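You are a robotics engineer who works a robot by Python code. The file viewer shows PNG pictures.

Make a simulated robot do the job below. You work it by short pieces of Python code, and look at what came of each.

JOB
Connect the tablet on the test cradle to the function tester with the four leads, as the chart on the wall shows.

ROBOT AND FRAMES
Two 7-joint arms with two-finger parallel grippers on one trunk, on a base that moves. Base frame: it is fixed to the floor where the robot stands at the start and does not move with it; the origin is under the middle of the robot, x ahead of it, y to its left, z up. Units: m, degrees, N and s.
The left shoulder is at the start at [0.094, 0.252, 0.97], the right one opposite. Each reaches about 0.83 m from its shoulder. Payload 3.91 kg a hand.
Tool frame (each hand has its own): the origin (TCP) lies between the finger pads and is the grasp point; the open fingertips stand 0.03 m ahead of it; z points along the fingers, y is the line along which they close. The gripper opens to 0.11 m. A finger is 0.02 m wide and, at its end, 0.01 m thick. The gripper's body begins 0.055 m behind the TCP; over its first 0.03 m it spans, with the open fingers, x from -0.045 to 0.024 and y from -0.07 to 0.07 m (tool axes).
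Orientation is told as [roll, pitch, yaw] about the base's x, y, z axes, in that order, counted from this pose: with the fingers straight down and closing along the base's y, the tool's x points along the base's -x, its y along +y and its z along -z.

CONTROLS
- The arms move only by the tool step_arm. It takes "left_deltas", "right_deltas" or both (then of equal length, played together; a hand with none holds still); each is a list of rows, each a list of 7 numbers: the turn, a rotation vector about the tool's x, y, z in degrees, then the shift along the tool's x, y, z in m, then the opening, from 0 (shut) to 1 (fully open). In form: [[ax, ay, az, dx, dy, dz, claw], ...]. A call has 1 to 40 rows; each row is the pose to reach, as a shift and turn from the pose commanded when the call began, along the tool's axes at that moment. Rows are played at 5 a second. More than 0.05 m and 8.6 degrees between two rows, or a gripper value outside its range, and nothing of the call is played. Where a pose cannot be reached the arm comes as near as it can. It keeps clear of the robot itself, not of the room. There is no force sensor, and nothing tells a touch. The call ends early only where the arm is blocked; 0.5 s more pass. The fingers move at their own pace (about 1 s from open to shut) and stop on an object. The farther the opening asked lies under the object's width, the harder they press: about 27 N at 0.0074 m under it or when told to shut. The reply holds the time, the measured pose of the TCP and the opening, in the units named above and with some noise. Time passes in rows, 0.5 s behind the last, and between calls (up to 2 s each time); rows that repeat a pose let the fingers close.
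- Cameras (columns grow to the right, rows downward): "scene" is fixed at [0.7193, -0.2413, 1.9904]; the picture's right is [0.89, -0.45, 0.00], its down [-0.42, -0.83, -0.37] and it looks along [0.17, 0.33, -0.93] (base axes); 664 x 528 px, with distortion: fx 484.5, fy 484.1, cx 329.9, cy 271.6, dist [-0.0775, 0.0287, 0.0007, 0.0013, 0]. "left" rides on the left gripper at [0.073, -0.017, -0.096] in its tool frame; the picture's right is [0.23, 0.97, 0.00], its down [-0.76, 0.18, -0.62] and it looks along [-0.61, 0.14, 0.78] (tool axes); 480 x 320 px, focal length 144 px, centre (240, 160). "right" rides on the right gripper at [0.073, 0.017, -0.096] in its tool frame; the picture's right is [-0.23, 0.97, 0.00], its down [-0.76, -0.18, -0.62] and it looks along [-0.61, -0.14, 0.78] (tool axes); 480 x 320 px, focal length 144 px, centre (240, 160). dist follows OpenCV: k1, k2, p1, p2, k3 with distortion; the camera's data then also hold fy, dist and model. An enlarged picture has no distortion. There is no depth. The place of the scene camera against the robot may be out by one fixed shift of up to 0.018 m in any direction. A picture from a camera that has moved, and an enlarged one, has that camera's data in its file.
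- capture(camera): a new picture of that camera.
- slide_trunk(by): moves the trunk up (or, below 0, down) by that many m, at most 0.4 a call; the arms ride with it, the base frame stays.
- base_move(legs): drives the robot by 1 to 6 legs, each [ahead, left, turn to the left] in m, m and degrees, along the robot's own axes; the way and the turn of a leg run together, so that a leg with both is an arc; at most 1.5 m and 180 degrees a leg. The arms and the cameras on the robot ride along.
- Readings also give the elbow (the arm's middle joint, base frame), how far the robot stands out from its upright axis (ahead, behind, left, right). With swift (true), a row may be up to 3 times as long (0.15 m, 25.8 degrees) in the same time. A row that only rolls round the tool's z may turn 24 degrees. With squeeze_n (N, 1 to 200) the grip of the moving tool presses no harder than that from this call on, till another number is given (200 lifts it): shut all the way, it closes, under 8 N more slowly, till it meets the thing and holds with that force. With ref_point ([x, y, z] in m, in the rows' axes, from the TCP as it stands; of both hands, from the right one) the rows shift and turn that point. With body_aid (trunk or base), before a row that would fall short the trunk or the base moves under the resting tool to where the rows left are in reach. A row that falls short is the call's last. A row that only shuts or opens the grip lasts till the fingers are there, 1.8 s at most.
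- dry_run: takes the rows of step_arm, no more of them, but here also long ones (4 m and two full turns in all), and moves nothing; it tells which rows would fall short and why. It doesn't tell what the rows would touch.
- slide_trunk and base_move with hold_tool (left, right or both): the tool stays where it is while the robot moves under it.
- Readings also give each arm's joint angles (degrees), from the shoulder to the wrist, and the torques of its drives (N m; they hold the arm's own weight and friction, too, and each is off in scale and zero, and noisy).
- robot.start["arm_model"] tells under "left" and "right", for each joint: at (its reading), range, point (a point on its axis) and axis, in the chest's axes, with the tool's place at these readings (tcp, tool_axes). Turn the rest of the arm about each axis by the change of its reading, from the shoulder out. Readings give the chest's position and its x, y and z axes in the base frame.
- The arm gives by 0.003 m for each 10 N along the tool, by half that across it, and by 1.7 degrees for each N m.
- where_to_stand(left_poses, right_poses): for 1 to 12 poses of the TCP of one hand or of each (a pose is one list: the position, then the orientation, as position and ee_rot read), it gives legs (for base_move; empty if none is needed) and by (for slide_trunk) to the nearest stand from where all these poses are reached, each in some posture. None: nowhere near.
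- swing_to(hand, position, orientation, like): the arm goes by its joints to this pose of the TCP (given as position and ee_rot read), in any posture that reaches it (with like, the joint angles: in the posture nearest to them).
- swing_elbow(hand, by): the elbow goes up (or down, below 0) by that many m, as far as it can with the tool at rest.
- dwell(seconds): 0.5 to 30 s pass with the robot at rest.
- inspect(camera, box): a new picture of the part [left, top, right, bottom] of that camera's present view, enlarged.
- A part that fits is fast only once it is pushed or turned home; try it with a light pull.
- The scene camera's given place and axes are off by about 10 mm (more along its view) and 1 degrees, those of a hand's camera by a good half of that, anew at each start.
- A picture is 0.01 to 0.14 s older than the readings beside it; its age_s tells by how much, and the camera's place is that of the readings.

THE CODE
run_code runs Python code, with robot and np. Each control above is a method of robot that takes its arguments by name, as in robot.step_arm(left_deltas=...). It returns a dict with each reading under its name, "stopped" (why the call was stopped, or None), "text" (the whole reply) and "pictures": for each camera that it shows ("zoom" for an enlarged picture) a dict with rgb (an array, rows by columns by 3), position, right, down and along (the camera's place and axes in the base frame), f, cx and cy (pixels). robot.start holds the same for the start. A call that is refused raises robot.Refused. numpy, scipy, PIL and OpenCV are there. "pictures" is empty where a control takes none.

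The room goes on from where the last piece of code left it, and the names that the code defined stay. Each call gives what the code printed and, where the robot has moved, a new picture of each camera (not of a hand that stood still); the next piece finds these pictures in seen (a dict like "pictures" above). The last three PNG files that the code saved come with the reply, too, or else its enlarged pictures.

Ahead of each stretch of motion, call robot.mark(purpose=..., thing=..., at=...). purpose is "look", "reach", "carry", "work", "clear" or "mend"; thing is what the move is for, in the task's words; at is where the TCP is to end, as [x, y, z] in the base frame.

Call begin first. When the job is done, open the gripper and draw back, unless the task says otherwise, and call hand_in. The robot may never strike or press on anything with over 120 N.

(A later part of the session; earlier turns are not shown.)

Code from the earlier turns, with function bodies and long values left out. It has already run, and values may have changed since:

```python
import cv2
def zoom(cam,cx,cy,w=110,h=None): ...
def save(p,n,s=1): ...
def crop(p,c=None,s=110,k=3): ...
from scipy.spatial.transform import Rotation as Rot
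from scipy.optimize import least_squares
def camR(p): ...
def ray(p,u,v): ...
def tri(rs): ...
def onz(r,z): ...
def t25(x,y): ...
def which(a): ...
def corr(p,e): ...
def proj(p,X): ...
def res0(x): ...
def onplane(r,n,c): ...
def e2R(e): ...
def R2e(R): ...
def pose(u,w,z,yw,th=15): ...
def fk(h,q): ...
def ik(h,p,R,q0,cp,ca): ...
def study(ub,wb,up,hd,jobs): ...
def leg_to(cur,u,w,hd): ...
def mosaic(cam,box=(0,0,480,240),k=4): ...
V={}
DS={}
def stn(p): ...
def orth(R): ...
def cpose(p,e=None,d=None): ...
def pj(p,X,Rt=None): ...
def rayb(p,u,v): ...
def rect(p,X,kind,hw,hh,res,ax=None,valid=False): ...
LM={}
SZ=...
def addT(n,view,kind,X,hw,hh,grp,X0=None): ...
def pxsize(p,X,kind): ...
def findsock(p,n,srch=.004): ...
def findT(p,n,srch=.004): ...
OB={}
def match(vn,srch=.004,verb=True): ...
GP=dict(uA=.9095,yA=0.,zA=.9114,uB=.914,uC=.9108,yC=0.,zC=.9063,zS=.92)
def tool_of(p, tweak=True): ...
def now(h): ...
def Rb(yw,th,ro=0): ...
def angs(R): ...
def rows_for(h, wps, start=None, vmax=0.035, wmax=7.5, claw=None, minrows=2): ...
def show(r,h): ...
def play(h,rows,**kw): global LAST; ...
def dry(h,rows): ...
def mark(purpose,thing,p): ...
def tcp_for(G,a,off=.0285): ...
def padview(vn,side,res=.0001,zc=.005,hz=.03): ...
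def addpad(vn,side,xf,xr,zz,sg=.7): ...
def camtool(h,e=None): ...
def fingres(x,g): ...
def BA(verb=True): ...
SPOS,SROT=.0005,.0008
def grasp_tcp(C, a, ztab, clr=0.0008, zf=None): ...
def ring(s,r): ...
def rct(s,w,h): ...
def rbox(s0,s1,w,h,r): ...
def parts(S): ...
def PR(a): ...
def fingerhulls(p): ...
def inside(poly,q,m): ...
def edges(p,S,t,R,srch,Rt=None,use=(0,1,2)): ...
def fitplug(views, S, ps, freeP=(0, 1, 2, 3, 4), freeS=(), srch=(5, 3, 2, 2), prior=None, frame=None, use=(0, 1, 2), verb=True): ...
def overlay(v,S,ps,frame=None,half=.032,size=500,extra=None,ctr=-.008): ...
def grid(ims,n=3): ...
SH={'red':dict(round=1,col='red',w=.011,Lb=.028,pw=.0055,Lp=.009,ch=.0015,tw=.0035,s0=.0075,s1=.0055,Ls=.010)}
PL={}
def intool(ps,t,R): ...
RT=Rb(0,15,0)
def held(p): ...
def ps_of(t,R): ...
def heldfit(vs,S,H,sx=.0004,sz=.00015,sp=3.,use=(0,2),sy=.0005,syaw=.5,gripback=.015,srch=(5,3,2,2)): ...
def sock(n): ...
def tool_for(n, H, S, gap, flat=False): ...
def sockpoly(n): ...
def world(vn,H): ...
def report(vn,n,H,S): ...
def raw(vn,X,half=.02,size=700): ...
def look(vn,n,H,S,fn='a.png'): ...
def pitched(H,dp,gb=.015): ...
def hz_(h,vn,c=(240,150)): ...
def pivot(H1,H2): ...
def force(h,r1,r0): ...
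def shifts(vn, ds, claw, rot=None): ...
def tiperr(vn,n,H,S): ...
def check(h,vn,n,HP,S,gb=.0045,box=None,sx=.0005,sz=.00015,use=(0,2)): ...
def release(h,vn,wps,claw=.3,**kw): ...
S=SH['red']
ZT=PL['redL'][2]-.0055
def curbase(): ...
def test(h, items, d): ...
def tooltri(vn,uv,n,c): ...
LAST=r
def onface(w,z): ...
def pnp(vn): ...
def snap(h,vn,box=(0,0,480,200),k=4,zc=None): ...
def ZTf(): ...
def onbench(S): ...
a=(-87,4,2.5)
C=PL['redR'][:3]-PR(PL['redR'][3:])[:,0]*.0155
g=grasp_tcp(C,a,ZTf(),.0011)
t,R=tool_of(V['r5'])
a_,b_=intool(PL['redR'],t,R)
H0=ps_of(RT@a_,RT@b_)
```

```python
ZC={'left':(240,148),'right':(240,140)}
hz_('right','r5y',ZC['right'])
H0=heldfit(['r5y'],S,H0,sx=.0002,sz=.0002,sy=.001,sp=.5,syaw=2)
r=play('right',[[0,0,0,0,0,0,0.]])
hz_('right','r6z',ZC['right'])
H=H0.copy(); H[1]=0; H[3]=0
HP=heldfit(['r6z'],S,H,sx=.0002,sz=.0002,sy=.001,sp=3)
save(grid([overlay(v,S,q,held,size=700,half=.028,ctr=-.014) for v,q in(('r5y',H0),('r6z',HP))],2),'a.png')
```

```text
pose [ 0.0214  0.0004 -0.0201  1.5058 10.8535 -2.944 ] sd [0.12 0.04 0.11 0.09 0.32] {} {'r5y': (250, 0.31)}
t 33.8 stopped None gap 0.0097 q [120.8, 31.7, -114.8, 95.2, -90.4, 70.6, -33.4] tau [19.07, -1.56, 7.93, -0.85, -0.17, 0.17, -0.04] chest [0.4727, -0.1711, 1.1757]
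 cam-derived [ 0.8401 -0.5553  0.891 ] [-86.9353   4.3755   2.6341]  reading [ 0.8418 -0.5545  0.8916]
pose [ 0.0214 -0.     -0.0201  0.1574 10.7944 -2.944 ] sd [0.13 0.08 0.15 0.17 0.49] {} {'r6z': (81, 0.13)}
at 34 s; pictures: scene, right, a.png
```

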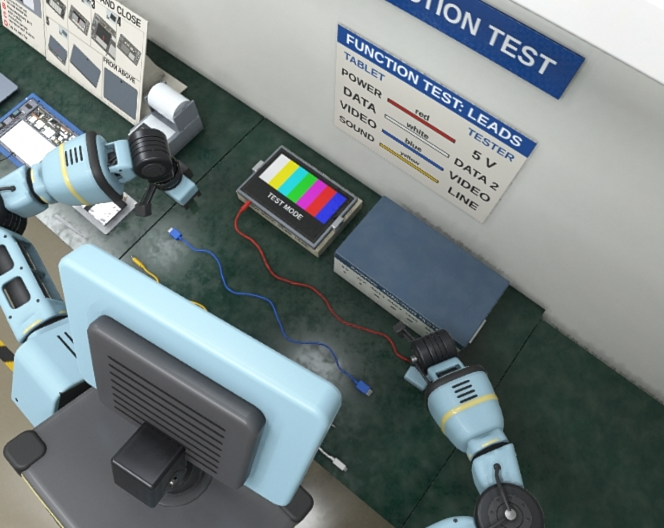

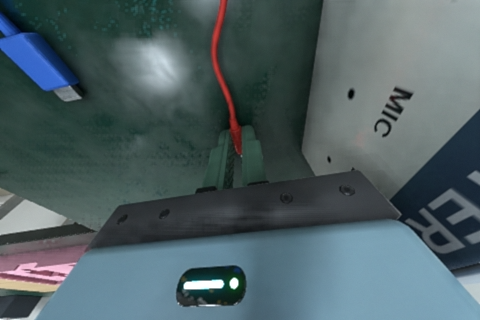

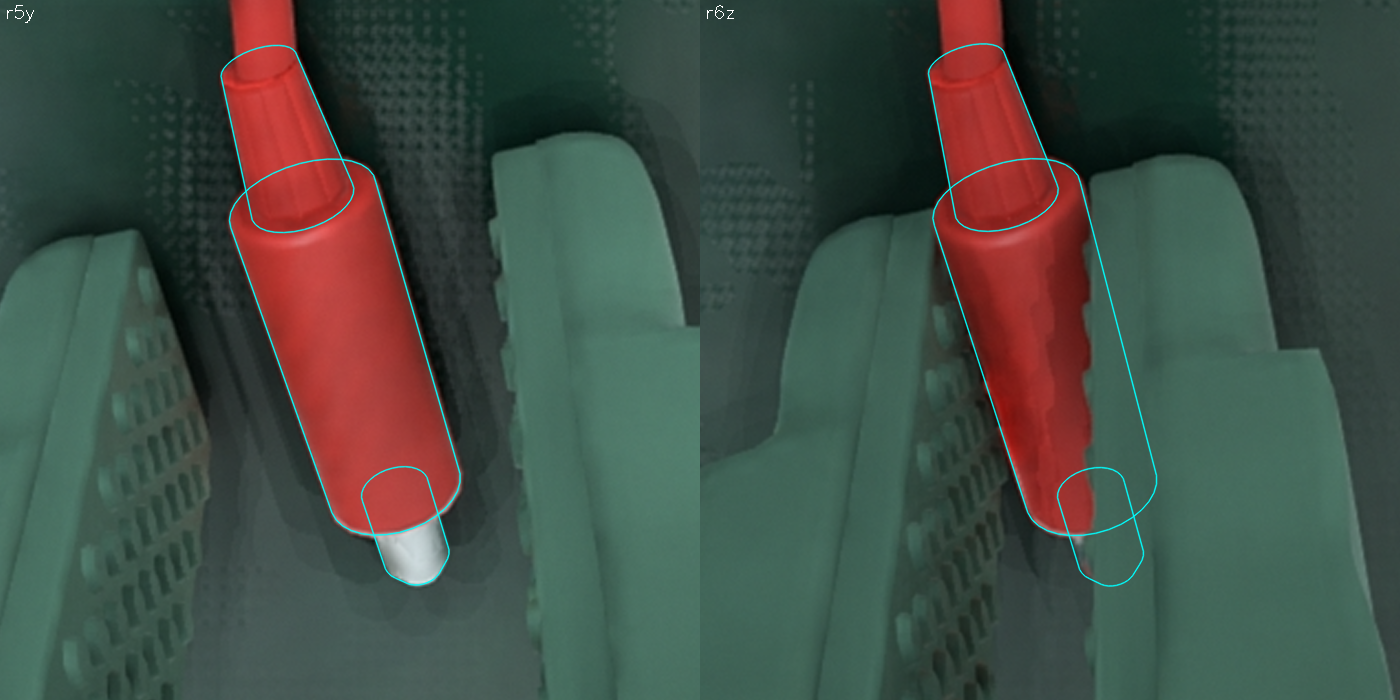

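```python
HP[5]=0
g,a=tool_for('5V',HP,S,.006); print(g,a)
t,R=tool_of(V['r5'])
rows=rows_for('right',[(t+[-.008,.008,.05],(-78,4,2)),(np.array([.825,-.44,.955]),(-25,4,0)),(g+[-.025,-.015,.004],(-2,a[1],0)),(g,a)],start=(t,R)); dry('right',rows)
mark('carry','red lead to the tester 5 V socket',tool_for('5V',HP,S,-.009)[0])
r=play('right',rows)
snap('right','r7',box=(60,60,480,215),zc=ZC['right']); BA(1)
H2=heldfit(['r7z'],S,HP,sp=10,sx=.0003,sz=.0003,gripback=.010,srch=(9,5,3,2,2))
ps=look('r7z','5V',H2,S); save(V['r7'],'b.png',.8)
```

```text
[ 0.874  -0.2775  0.9352] [ 0.1452  4.2056 -0.0295]
16 rows: every row is in reach
t 37.5 stopped None gap 0.0098 q [115.4, -10.3, -103.0, 56.0, -84.5, 77.9, -117.4] tau [20.62, -0.06, 6.34, -0.96, -0.18, -0.03, -0.01] chest [0.4717, -0.171, 1.1779]
 cam-derived [ 0.8762 -0.2763  0.9369] [0.1176 4.2963 0.254 ]  reading [ 0.8756 -0.2748  0.9364]
r7 19 landmarks ['VIDEO', 'SOUND', '12V', 'D1', 'D2', 'TVIDEO', 'MIC']
cost 255.8 dof 805 stations rms [0.61 0.54 0.45 0.45 0.48 0.7 ] fing 0.4
scene [-13.    -6.62  14.8  -18.44  14.79   4.11] +- [0.93 1.03 1.17 0.79 0.79 0.51]
left [ 0.18 -7.54  0.17 -1.05 -1.26  4.94] +- [0.12 0.84 0.85 0.6  0.52 0.47]
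right [ 2.17  3.24 -1.64 -9.75 -3.08 -4.58] +- [0.14 0.83 0.9  0.68 0.56 0.51]
{'uA': (0.90508, 0.21), 'yA': (0.00551, 0.61), 'zA': (0.91135, 1.18), 'uB': (0.90948, 0.21), 'uC': (0.90699, 0.23), 'yC': (0.00542, 0.58), 'zC': (0.91147, 1.19), 'zS': (0.92156, 1.18), 'dl': (0.00118, 0.16), 'zf': (0.0282, 1.36), 'hwf': (0.00978, 0.08)}
{'r3': (10, 0.06, 0.2), 'r4': (6, 0.1, 0.2), 'r5': (3, 0.13, 0.2), 'r7': (19, 0.08, 0.2)}
pose [ 0.0215 -0.     -0.0203 -0.29   10.1054  0.    ] sd [0.2  0.09 0.18 0.17 0.54] {} {'r7z': (79, 0.24)}
tip - socket (mm; along, left, up) [-3.59  2.11  0.98] yaw/pitch/roll [-0.51 -0.64  0.15]
at 37 s; pictures: scene, right, a.png, b.png
```

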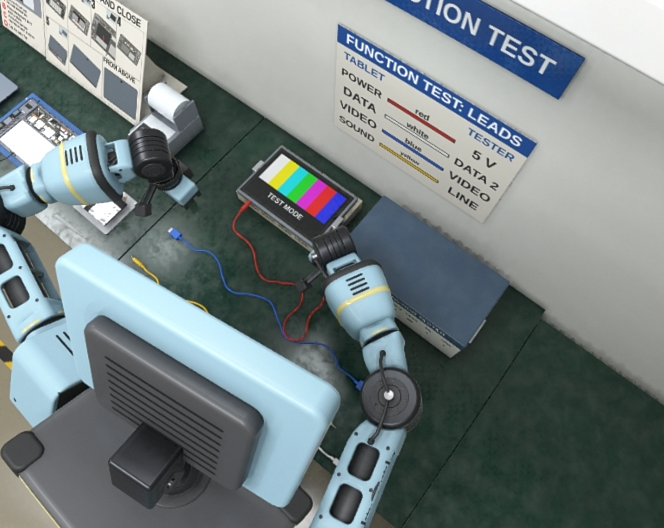

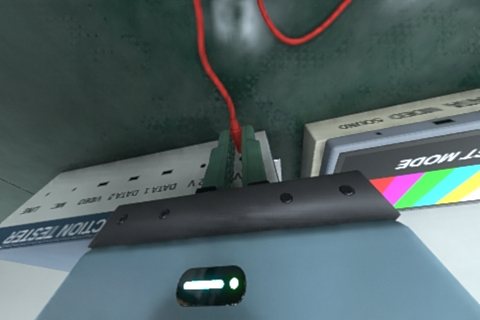

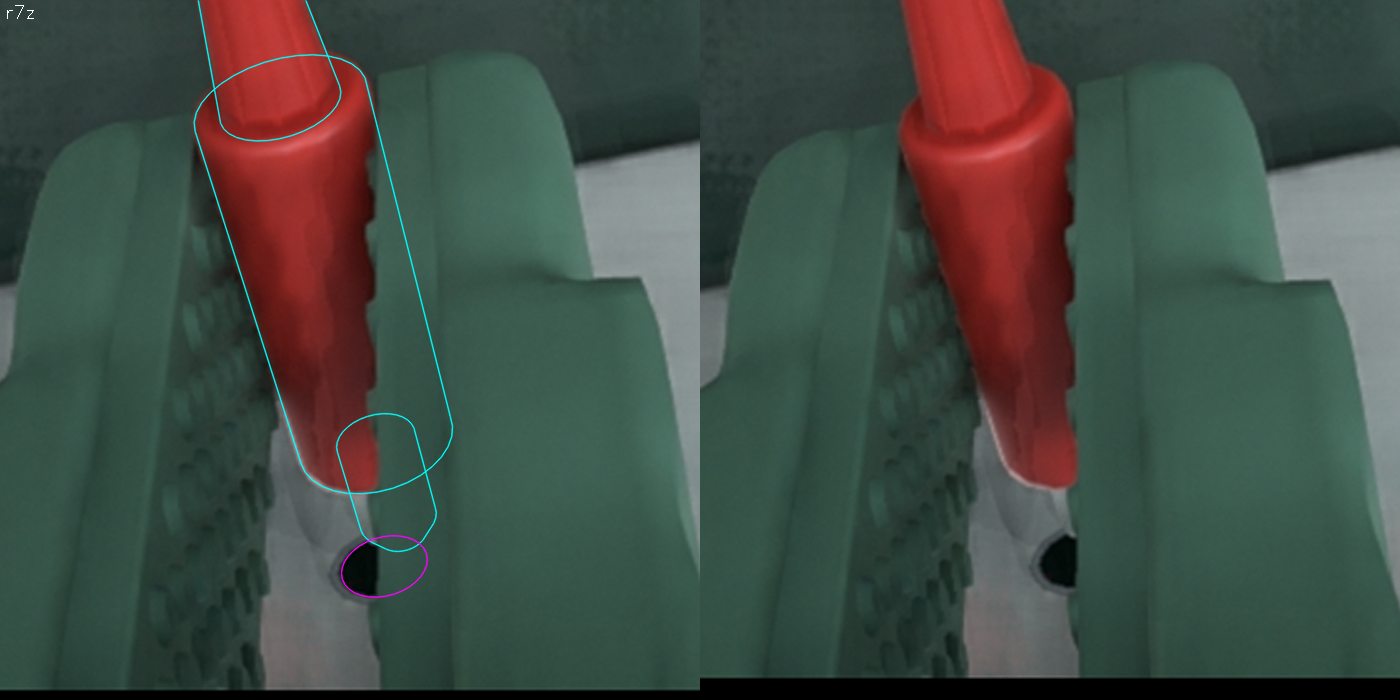

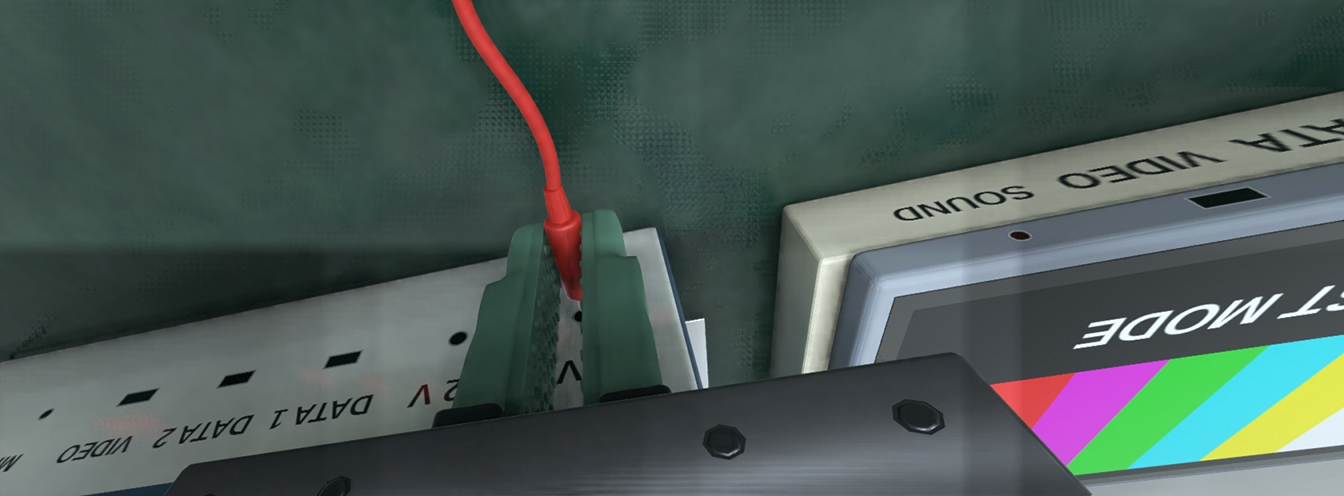

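```python
snap('left','l15',box=(0,80,240,200)); 
V['l15z']=zoom('left',41,128,80); V['l15z'].update(cam='left'); BA(0)
ps=report('r7z','5V',H2,S)
save(np.hstack([overlay('l15z',S,ps,half=.045,size=700,extra=[sockpoly('5V')]),raw('l15z',ps[:3]-PR(ps[3:])[:,0]*.008,.045)]),'a.png')
```

```text
l15 21 landmarks ['DATA', 'VIDEO', 'SOUND', '5V']
tip - socket (mm; along, left, up) [-3.59  2.1   1.14] yaw/pitch/roll [-0.5  -0.64  0.15]
at 37 s; pictures: a.png
```

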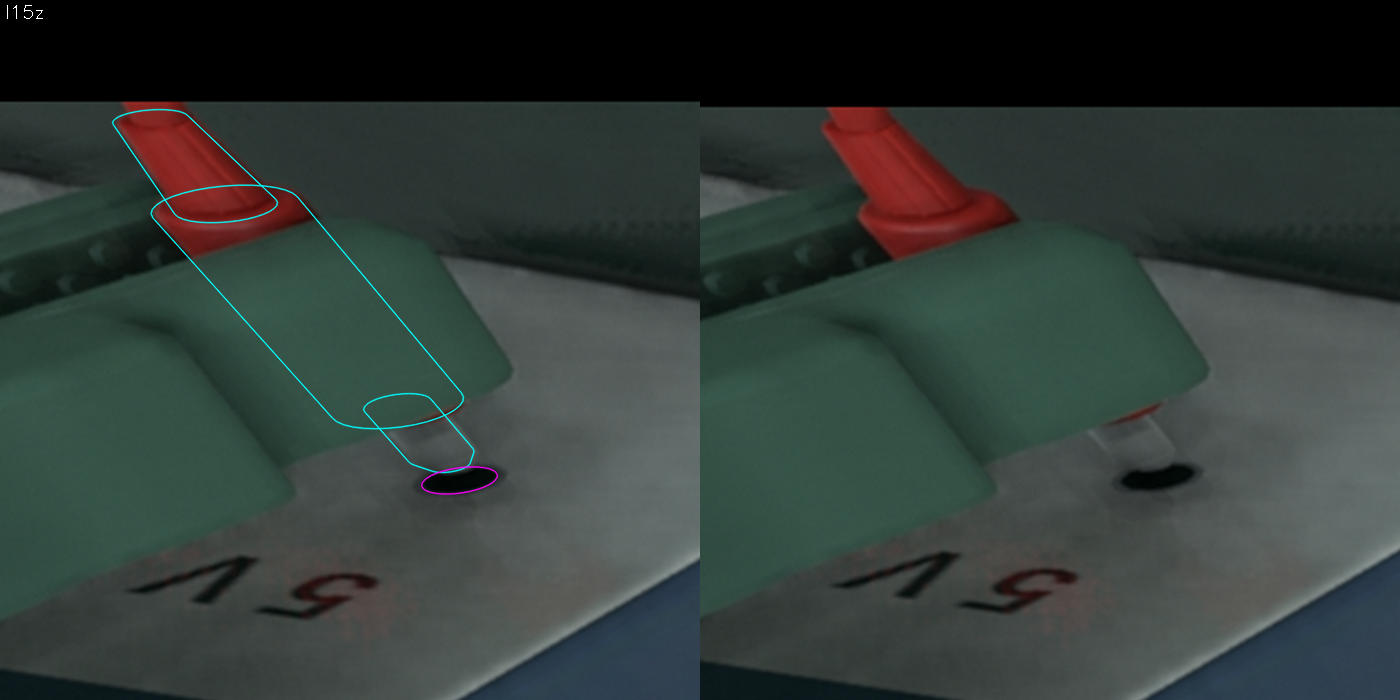

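```python
def insrows(vn,n,H,S,ds,flat=False,off=(0,0,0)):
    t,R=tool_of(V[vn]); rows=[]
    for d in ds:
        g,a=tool_for(n,H,S,-d,flat); rows.append([float(x) for x in np.r_[np.degrees(Rot.from_matrix(R.T@Rb(*a)).as_rotvec()),R.T@(g+off-t),0]])
    return rows
HP=H2; r0=LAST; Fs=PR([sock('5V')[1],0,0])
mark('work','press the red plug into the tester 5 V socket',tool_for('5V',HP,S,-S['Lp'])[0])
r=play('right',insrows('r7','5V',HP,S,(-.003,-.0018,-.0003,.0015,.0035,.0055))); print('force',force('right',r,r0))
def check(h,vn,n,HP,S,gb=.012,box=None,sx=.0005,sz=.00015,use=(0,2)):
    snap(h,vn,box=box or ((0,90,360,200) if h=='left' else (90,70,450,215)),zc=ZC[h])
    H2=heldfit([vn+'z'],S,HP,sp=10,sx=sx,sz=sz,gripback=gb,srch=(7,5,3,2,2),use=use); OBX[vn]=OB.pop(vn); return H2
OBX={}
H2=check('right','r8','5V',HP,S); ps=look('r8z','5V',H2,S)
```

```text
t 38.9 stopped None gap 0.0098 q [115.2, -10.3, -103.1, 55.0, -84.8, 77.4, -119.1] tau [19.9, 1.54, 5.57, -3.32, -1.09, 0.05, -0.07] chest [0.4708, -0.1713, 1.1783]
 cam-derived [ 0.8804 -0.2781  0.9353] [0.8462 4.8084 0.3198]  reading [ 0.881  -0.2772  0.9367]
force [ 6.241   0.2093 -3.8193]
r8 12 landmarks ['SOUND', '12V', 'D1', 'D2']
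pose [ 0.0214 -0.     -0.0204 -0.253   9.8469  0.    ] sd [0.15 0.09 0.14 0.18 0.49] {} {'r8z': (78, 0.27)}
tip - socket (mm; along, left, up) [ 2.14 -0.24  0.07] yaw/pitch/roll [ 0.26 -0.32  0.27]
at 39 s; pictures: scene, right, a.png
```

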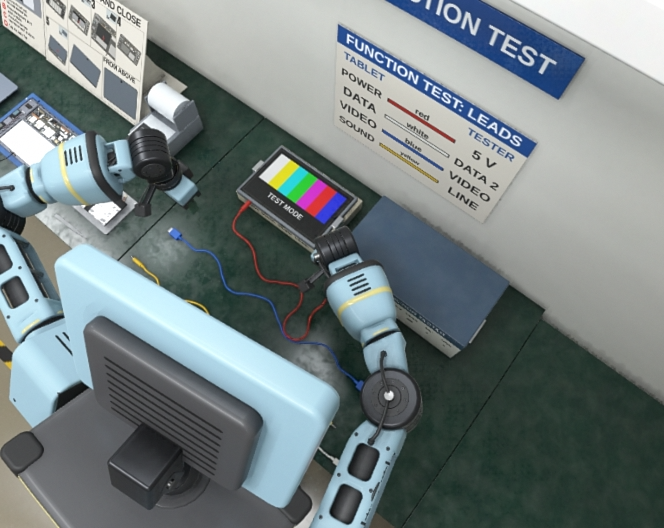

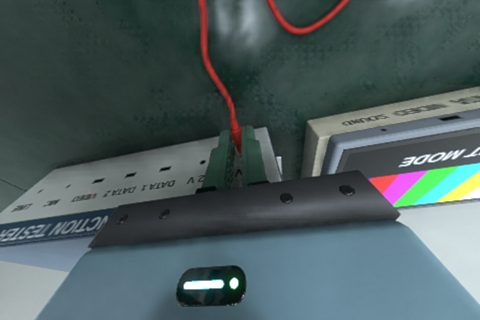

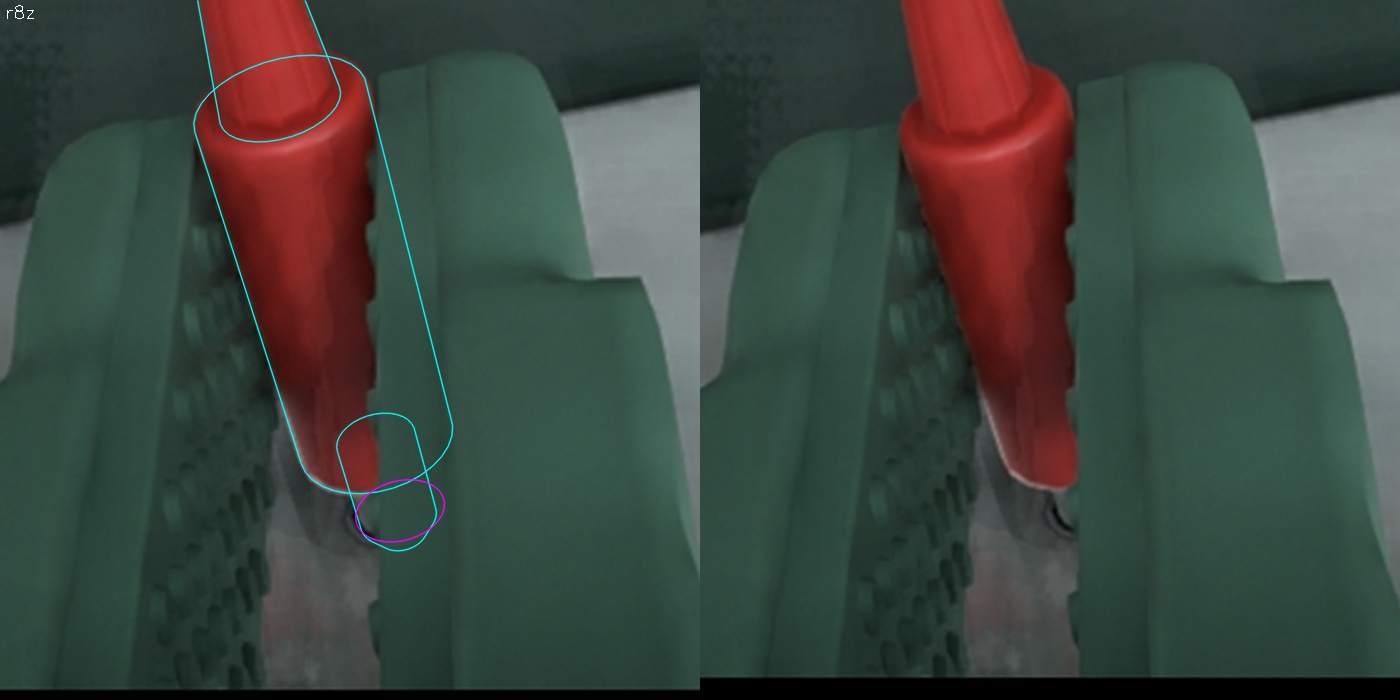

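```python
HP=H2
r=play('right',shifts('r8',[Fs@np.array([d,0,0]) for d in (.002,.0045,.007,.0092,.011,.0122)],0)); print('force',force('right',r,r0))
H2=check('right','r9','5V',HP,S); ps=look('r9z','5V',H2,S)
V['l16z']=zoom('left',41,130,80); V['l16z'].update(cam='left')
save(np.hstack([overlay('l16z',S,ps,half=.045,size=700,extra=[sockpoly('5V')]),raw('l16z',ps[:3]-PR(ps[3:])[:,0]*.008,.045)]),'b.png')
```

```text
t 40.3 stopped None gap 0.0098 q [114.4, -12.0, -102.8, 50.1, -84.1, 78.4, -122.3] tau [21.69, 4.05, 4.33, -5.67, -3.03, -1.69, -0.09] chest [0.4697, -0.1713, 1.1778]
 cam-derived [ 0.8887 -0.2778  0.9365] [0.9018 4.112  0.2521]  reading [ 0.889  -0.2768  0.9375]
force [17.8283  2.1632 -6.2776]
r9 13 landmarks ['SOUND', '12V', 'D1', 'D2']
pose [ 0.0214 -0.0001 -0.0205 -0.3194  9.7091  0.    ] sd [0.15 0.08 0.14 0.17 0.51] {} {'r9z': (79, 0.28)}
tip - socket (mm; along, left, up) [ 9.05 -0.37 -0.12] yaw/pitch/roll [ 0.19 -1.24  0.21]
at 40 s; pictures: scene, right, a.png, b.png
```

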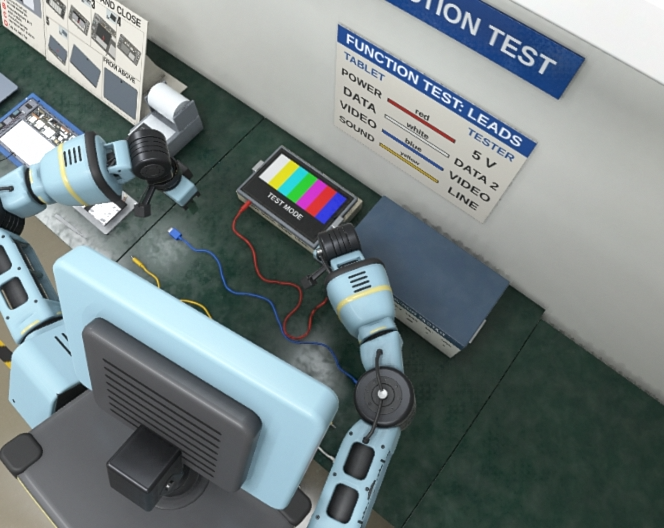

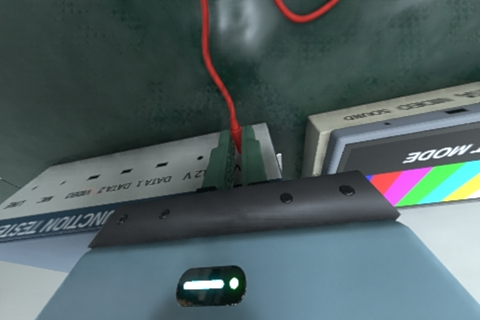

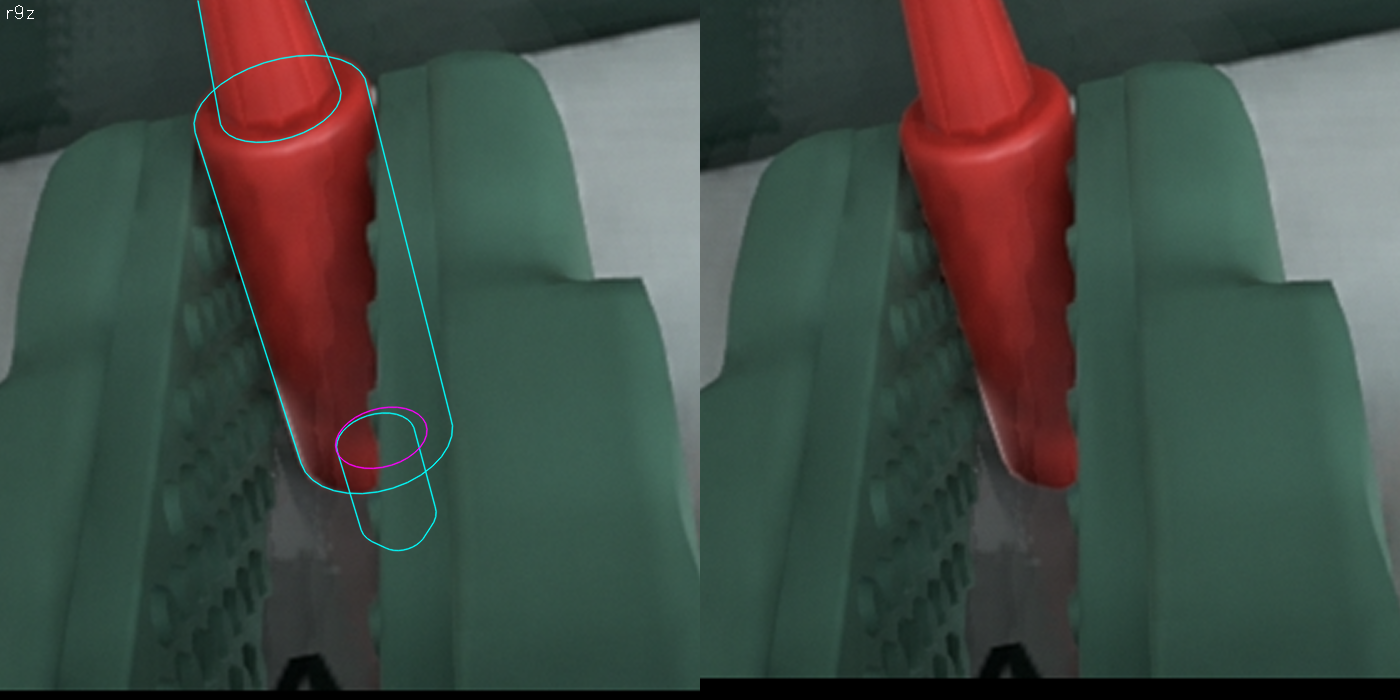

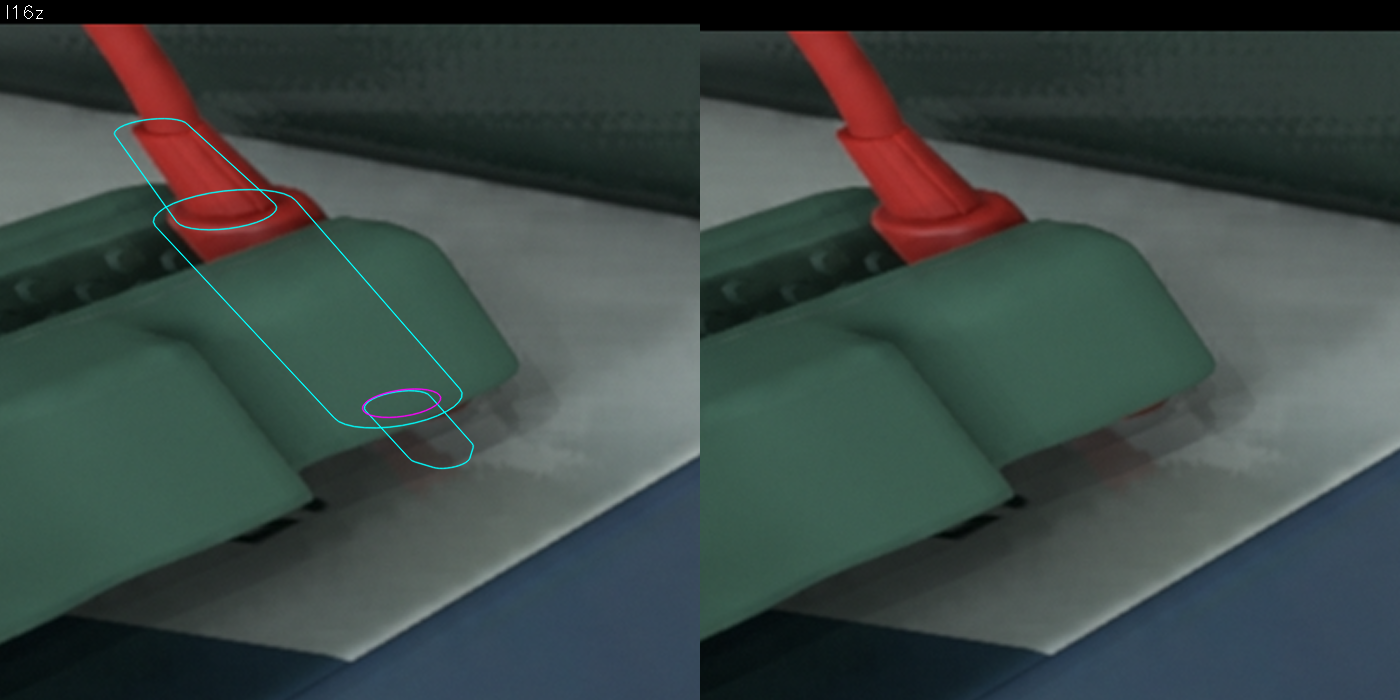

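```python
HP=H2
mark('work','light pull on the red plug in the tester',tool_of(V['r9'])[0])
r=play('right',shifts('r9',[Fs@np.array([d,0,0]) for d in (-.003,-.007,-.0095)],0)); print('force',force('right',r,r0))
H2=check('right','r10','5V',HP,S); ps=report('r10z','5V',H2,S)
```

```text
t 41.1 stopped None gap 0.0098 q [115.0, -10.7, -103.0, 53.6, -85.1, 77.2, -119.9] tau [18.09, 1.23, 4.11, -1.18, -0.15, 0.95, -0.03] chest [0.471, -0.1703, 1.1778]
 cam-derived [ 0.888  -0.2787  0.9355] [0.663  5.2863 0.4914]  reading [ 0.8885 -0.2769  0.937 ]
force [-1.457  -3.8901 -4.6039]
r10 13 landmarks ['SOUND', '12V', 'D1', 'D2']
pose [ 0.0215 -0.0001 -0.0205 -0.3822  9.7597  0.    ] sd [0.15 0.08 0.14 0.17 0.5 ] {} {'r10z': (78, 0.27)}
tip - socket (mm; along, left, up) [ 9.06 -0.4  -0.05] yaw/pitch/roll [ 0.04 -0.03  0.42]
at 41 s; pictures: scene, 426_zoom.png, 427_zoom.png, 428_zoom.png
```

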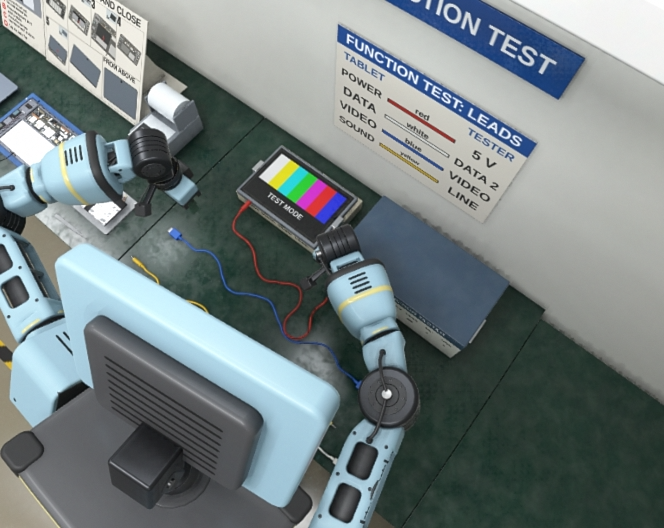

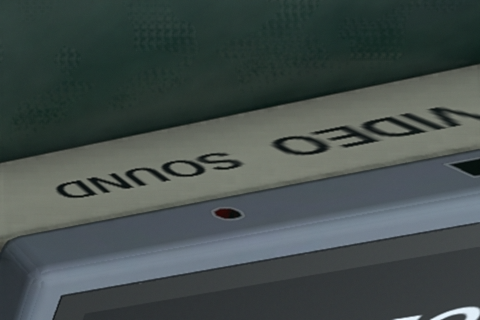

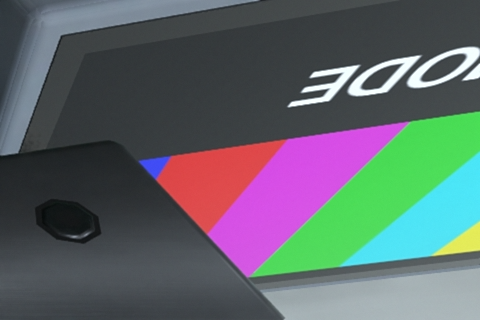

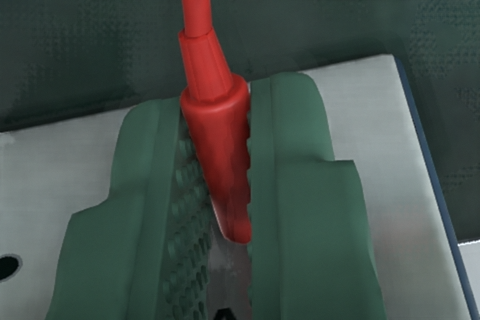

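```python
p=np.array([.755,-.39,1.045]); mark('clear','red plug in the tester',p)
r=release('right','r10',[(p,(0,5,0))],claw=.38)
snap('right','r11',box=(120,0,480,200)); BA(1); save(V['r11'],'a.png',1)
def scn(vn,X,w=110):
    p=seen['scene'] if 'scene' in seen else robot.start['pictures']['scene']; q=dict(p,cam='scene'); q.pop('Rb',None)
    R,t=cpose(q); c=(np.asarray(X)-t)@R; uv,_=cv2.projectPoints(c[None],np.zeros(3),np.zeros(3),np.array([[q['f'],0,q['cx']],[0,q['fy'],q['cy']],[0,0,1]]),np.array(q['dist']))
    V[vn]=zoom('scene',*[float(x) for x in uv.ravel()],w); V[vn]['cam']='scene'; return V[vn]
scn('s5',LM['5V']['X']-[.03,0,0]); save(V['s5'],'b.png',1.3)
scn('s6',[.73,.13,.867]); scn('s7',[.73,-.47,.867])
snap('left','l17',box=(120,0,480,120))
SH['blue']=dict(round=0,col='blue',w=.021,h=.0105,r=.0015,Lb=.028,pw=.014,ph=.0045,Lp=.009,ch=.002,tw=.0135,th=.0025,s0=.0075,s1=.0053,Ls=.0106)
vs=['blueL','L2','l1','l2','l14','s6']
PL['blueL'],SH['blue']=fitplug(vs,SH['blue'],[.731,.143,.867,90,0,0],freeS=('w','h','r','Lb','pw','Lp','s0','s1','Ls'),srch=(8,5,3,2,2),prior=lambda q:[q[4]/.3])
print(ZTf())
save(grid([overlay(v,SH['blue'],PL['blueL']) for v in vs]),'c.png')
```

```text
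t 44.0 stopped None gap 0.0416 q [131.6, 17.4, -98.4, 106.0, -78.9, 82.5, -96.2] tau [16.56, -0.15, 7.81, -1.54, -0.07, 0.08, -0.04] chest [0.4712, -0.1715, 1.1781]
 cam-derived [ 0.755  -0.3893  1.0473] [-0.216   4.7989 -0.1907]  reading [ 0.7554 -0.3888  1.0467]
r11 24 landmarks ['DATA', 'VIDEO', 'SOUND', 'D2', 'TVIDEO']
cost 290.4 dof 895 stations rms [0.59 0.53 0.5  0.43 0.48 0.69] fing 0.5
scene [-12.84  -6.55  15.01 -18.48  14.64   4.35] +- [0.92 1.02 1.16 0.78 0.78 0.49]
left [ 0.21 -7.74  0.35 -0.99 -1.46  5.25] +- [0.12 0.84 0.85 0.58 0.51 0.45]
right [ 2.17  3.04 -1.33 -9.69 -3.23 -4.62] +- [0.14 0.82 0.89 0.65 0.52 0.48]
{'uA': (0.90511, 0.21), 'yA': (0.00523, 0.59), 'zA': (0.91105, 1.18), 'uB': (0.9095, 0.21), 'uC': (0.90693, 0.22), 'yC': (0.00518, 0.57), 'zC': (0.9112, 1.18), 'zS': (0.92126, 1.17), 'dl': (0.00118, 0.16), 'zf': (0.02852, 1.35), 'hwf': (0.00979, 0.08)}
{'r5': (3, 0.12, 0.2), 'r7': (19, 0.09, 0.2), 'l15': (21, 0.13, 0.3), 'r11': (24, 0.15, 0.7)}
l17 0 landmarks []
pose [ 0.7306  0.1427  0.8669 89.5837 -0.1913  0.    ] sd [0.05 0.1  0.12 0.13 0.26] {'w': np.float64(19.53), 'h': np.float64(11.05), 'r': np.float64(1.86), 'Lb': np.float64(27.73), 'pw': np.float64(13.4), 'Lp': np.float64(8.48), 's0': np.float64(7.25), 's1': np.float64(5.22), 'Ls': np.float64(9.93)} {'blueL': (143, 0.21), 'L2': (90, 0.26), 'l1': (148, 0.5), 'l2': (104, 0.33), 'l14': (168, 0.61), 's6': (142, 0.12)}
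0.8611237378799641
at 44 s; pictures: scene, right, a.png, b.png, c.png
```

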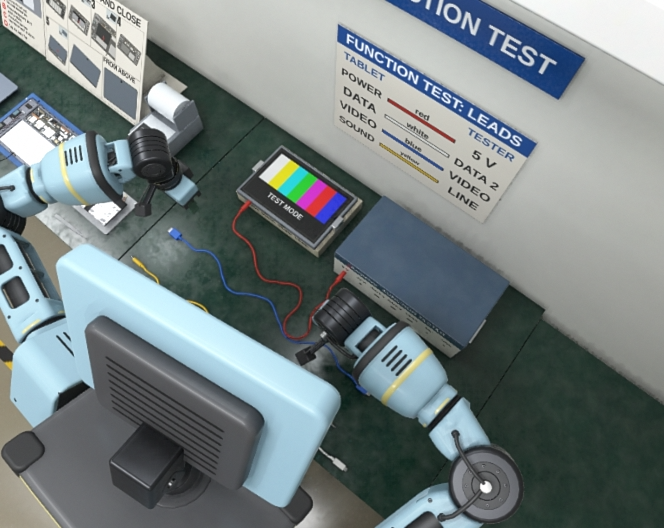

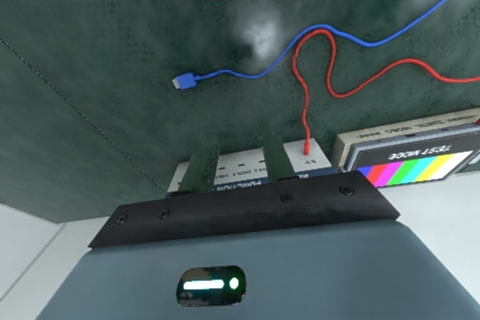

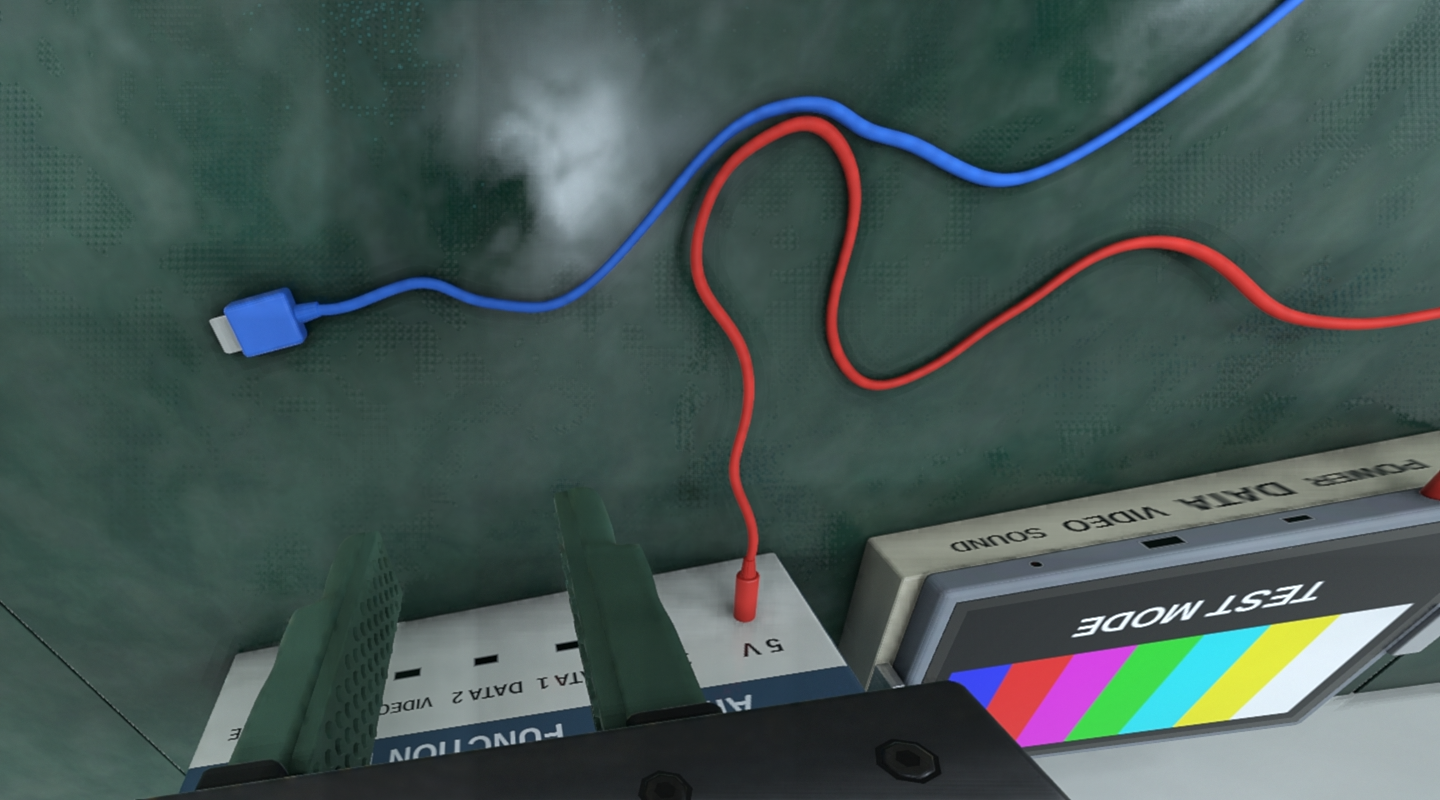

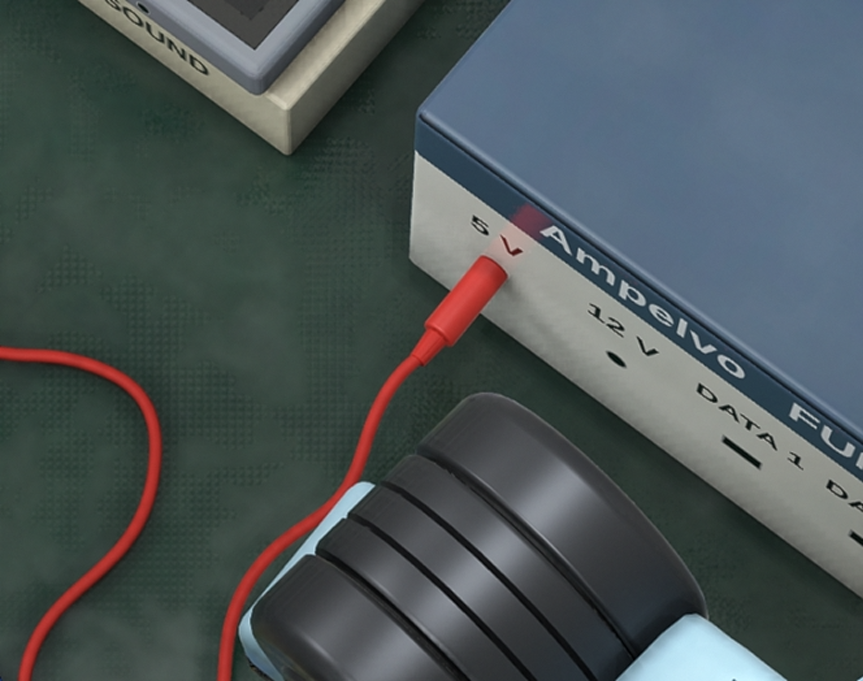

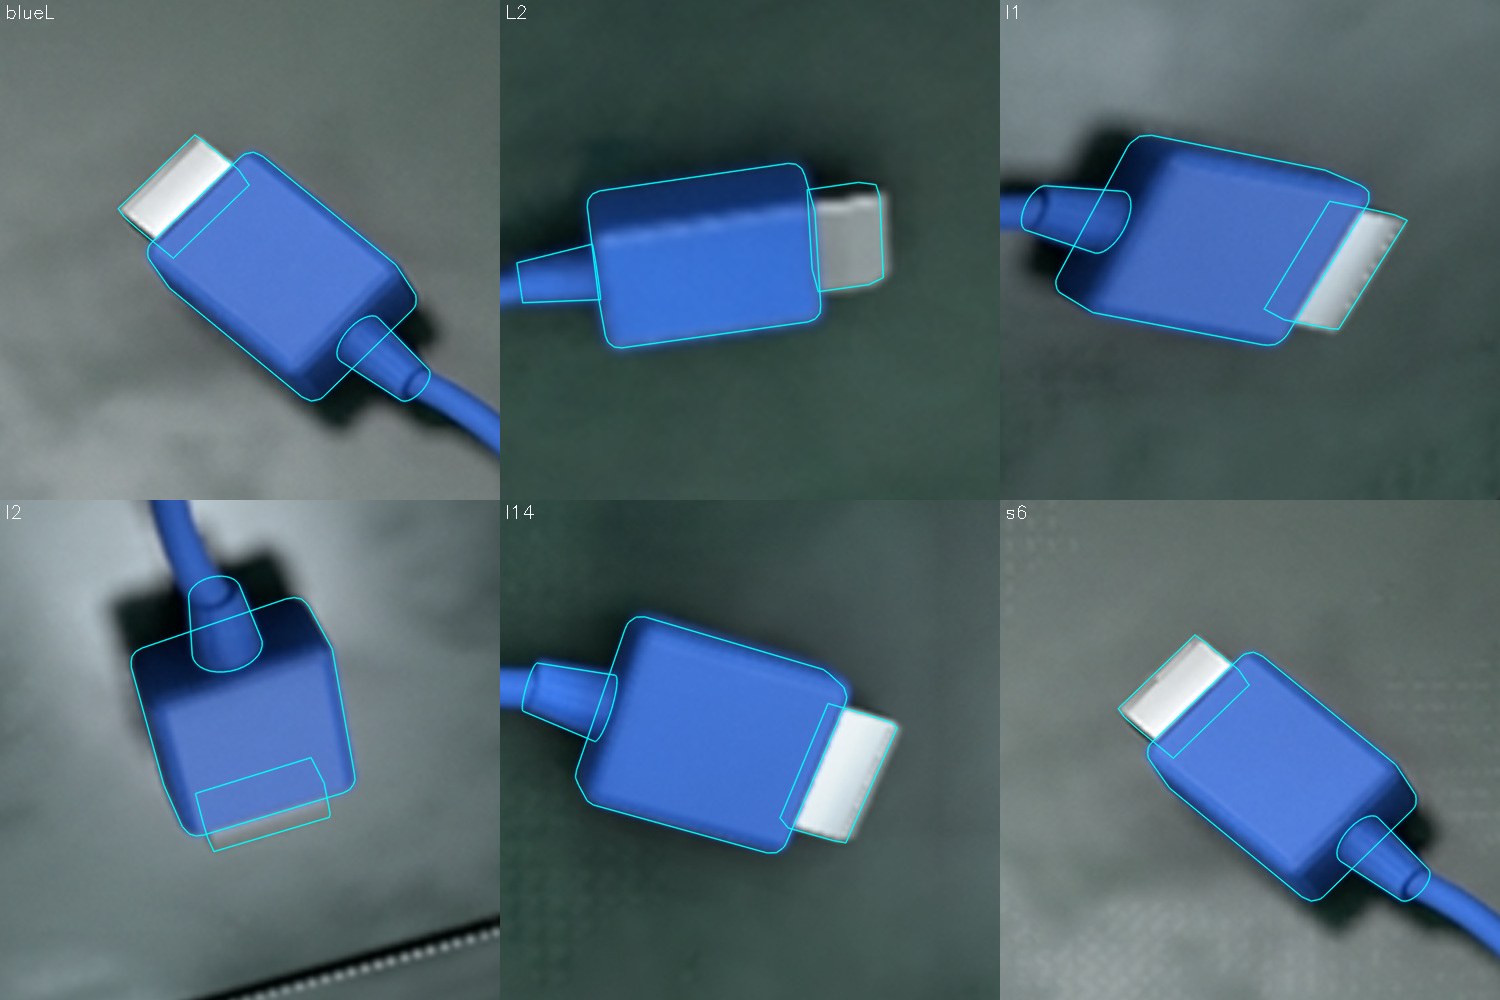

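```python
S=SH['blue']; S.update(pw=.0139,Lp=.0088)
OB.pop('l17',None)
a=(89.6,8,0); C=PL['blueL'][:3]-PR(PL['blueL'][3:])[:,0]*.016; g=grasp_tcp(C,a,ZTf(),.001); print(g)
mark('reach','blue lead, tablet end',g)
r=play('left',rows_for('left',[(g-Rb(*a)[:,2]*.03,a)],claw=(.36,0,.8)))
snap('left','l18',box=(0,0,360,215),zc=(240,130)); save(V['l18'],'a.png',1)
```

```text
[0.7305 0.1233 0.8917]
t 47.9 stopped None gap 0.0395 q [-21.2, 94.6, 32.6, 116.9, 80.6, -81.7, 124.2] tau [8.02, 9.25, 6.76, -0.84, -0.03, -0.08, -0.08] chest [0.4722, -0.1721, 1.175]
 cam-derived [0.7302 0.118  0.9231] [89.4217  7.8308 -0.0367]  reading [0.7311 0.1169 0.9243]
l18 0 landmarks []
at 48 s; pictures: scene, left, a.png
```

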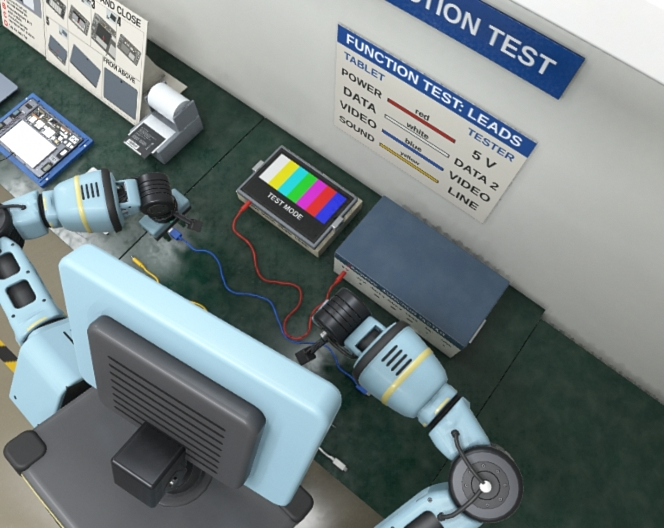

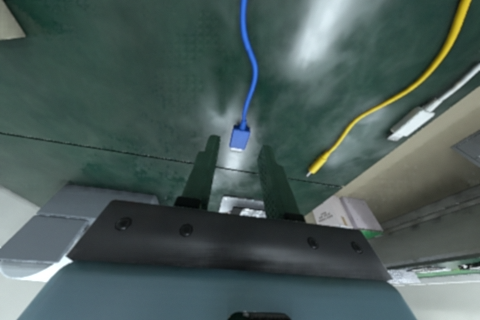

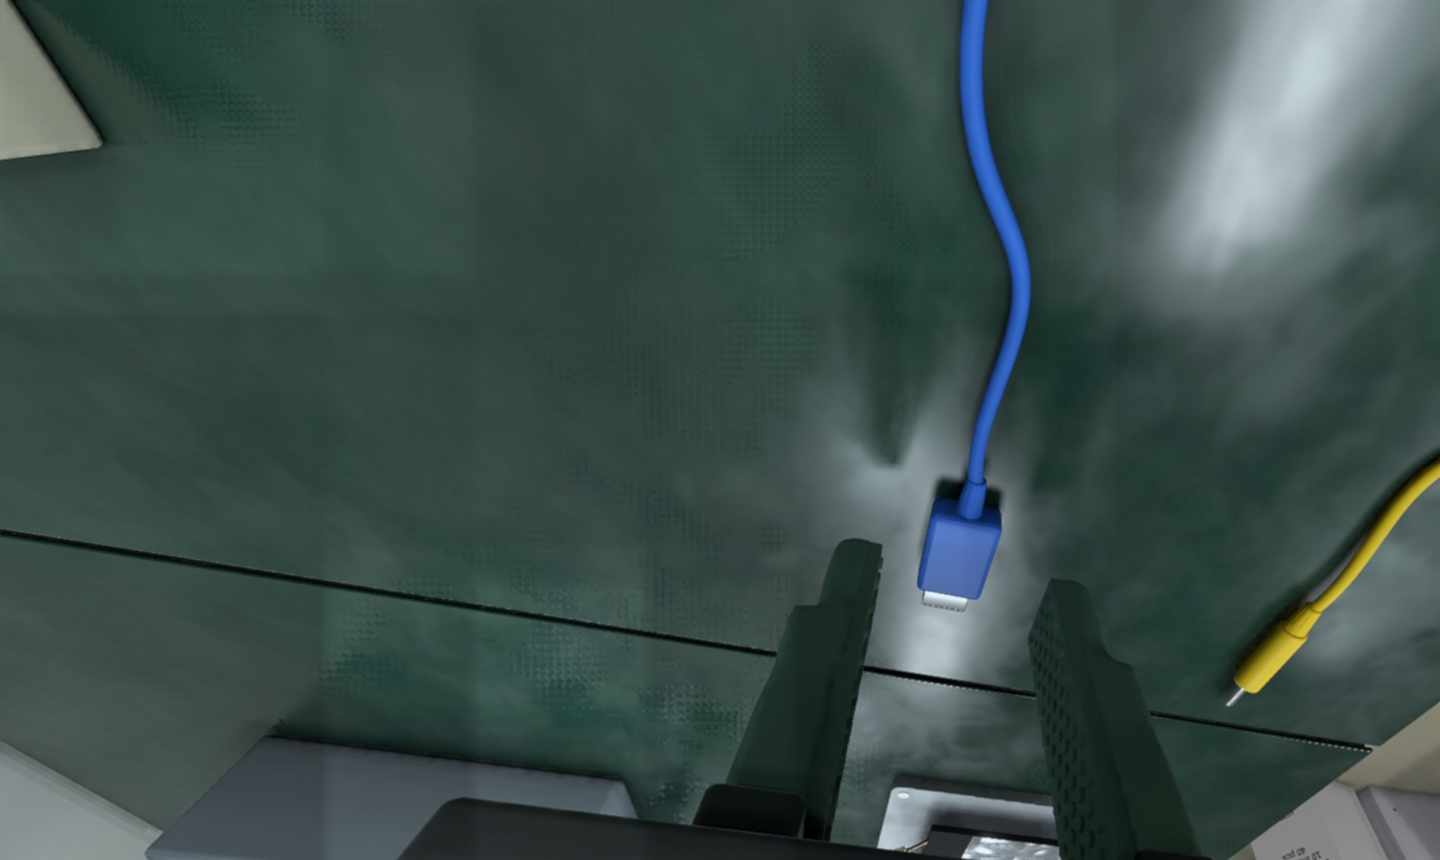

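```python
OB.pop('l18',None)
SH['yel']=dict(round=1,col='yel',w=.010,Lb=.028,pw=.0035,Lp=.014,ch=.002,tw=.002,s0=.0075,s1=.0053,Ls=.0104)
SH['whA']=dict(round=0,col='wh',w=.016,h=.008,r=.0015,Lb=.028,pw=.012,ph=.0045,Lp=.009,ch=.002,tw=.0115,th=.0025,s0=.0068,s1=.0053,Ls=.0104)
vs=['yelL','L1','l1','l2','l3']
PL['yelL'],SH['yel']=fitplug(vs,SH['yel'],[.6165,.1625,.866,90,0,0],freeS=('w','Lb','s0','s1','Ls','Lp'),srch=(8,5,3,2,2),prior=lambda q:[q[4]/.3],use=(0,1,2))
vw=['whL','L1','l3']
PL['whL'],SH['whA']=fitplug(vw,SH['whA'],[.5625,.083,.865,90,0,0],freeS=('w','h','r','Lb','s0','s1','Ls','Lp','pw'),srch=(8,5,3,2,2),prior=lambda q:[q[4]/.3])
print(ZTf())
save(grid([overlay(v,SH['yel'],PL['yelL']) for v in vs]+[overlay('l18',SH['yel'],PL['yelL'])]+[overlay(v,SH['whA'],PL['whL']) for v in vw]),'a.png')
```

```text
pose [ 0.6165  0.1626  0.8663 89.8923  0.1364  0.    ] sd [0.05 0.09 0.08 0.13 0.18] {'w': np.float64(9.37), 'Lb': np.float64(26.79), 's0': np.float64(7.27), 's1': np.float64(4.89), 'Ls': np.float64(11.26), 'Lp': np.float64(13.42)} {'yelL': (99, 0.18), 'L1': (115, 0.42), 'l1': (126, 1.0), 'l2': (114, 0.36), 'l3': (69, 0.3)}
pose [ 0.5617  0.0822  0.8665 90.2028  0.1353  0.    ] sd [0.05 0.24 0.07 0.15 0.21] {'w': np.float64(15.92), 'h': np.float64(7.66), 'r': np.float64(1.37), 'Lb': np.float64(27.55), 's0': np.float64(7.17), 's1': np.float64(5.07), 'Ls': np.float64(9.81), 'Lp': np.float64(7.98), 'pw': np.float64(11.4)} {'whL': (128, 0.14), 'L1': (117, 0.28), 'l3': (112, 0.15)}
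0.8611237378799641
at 48 s; pictures: a.png
```

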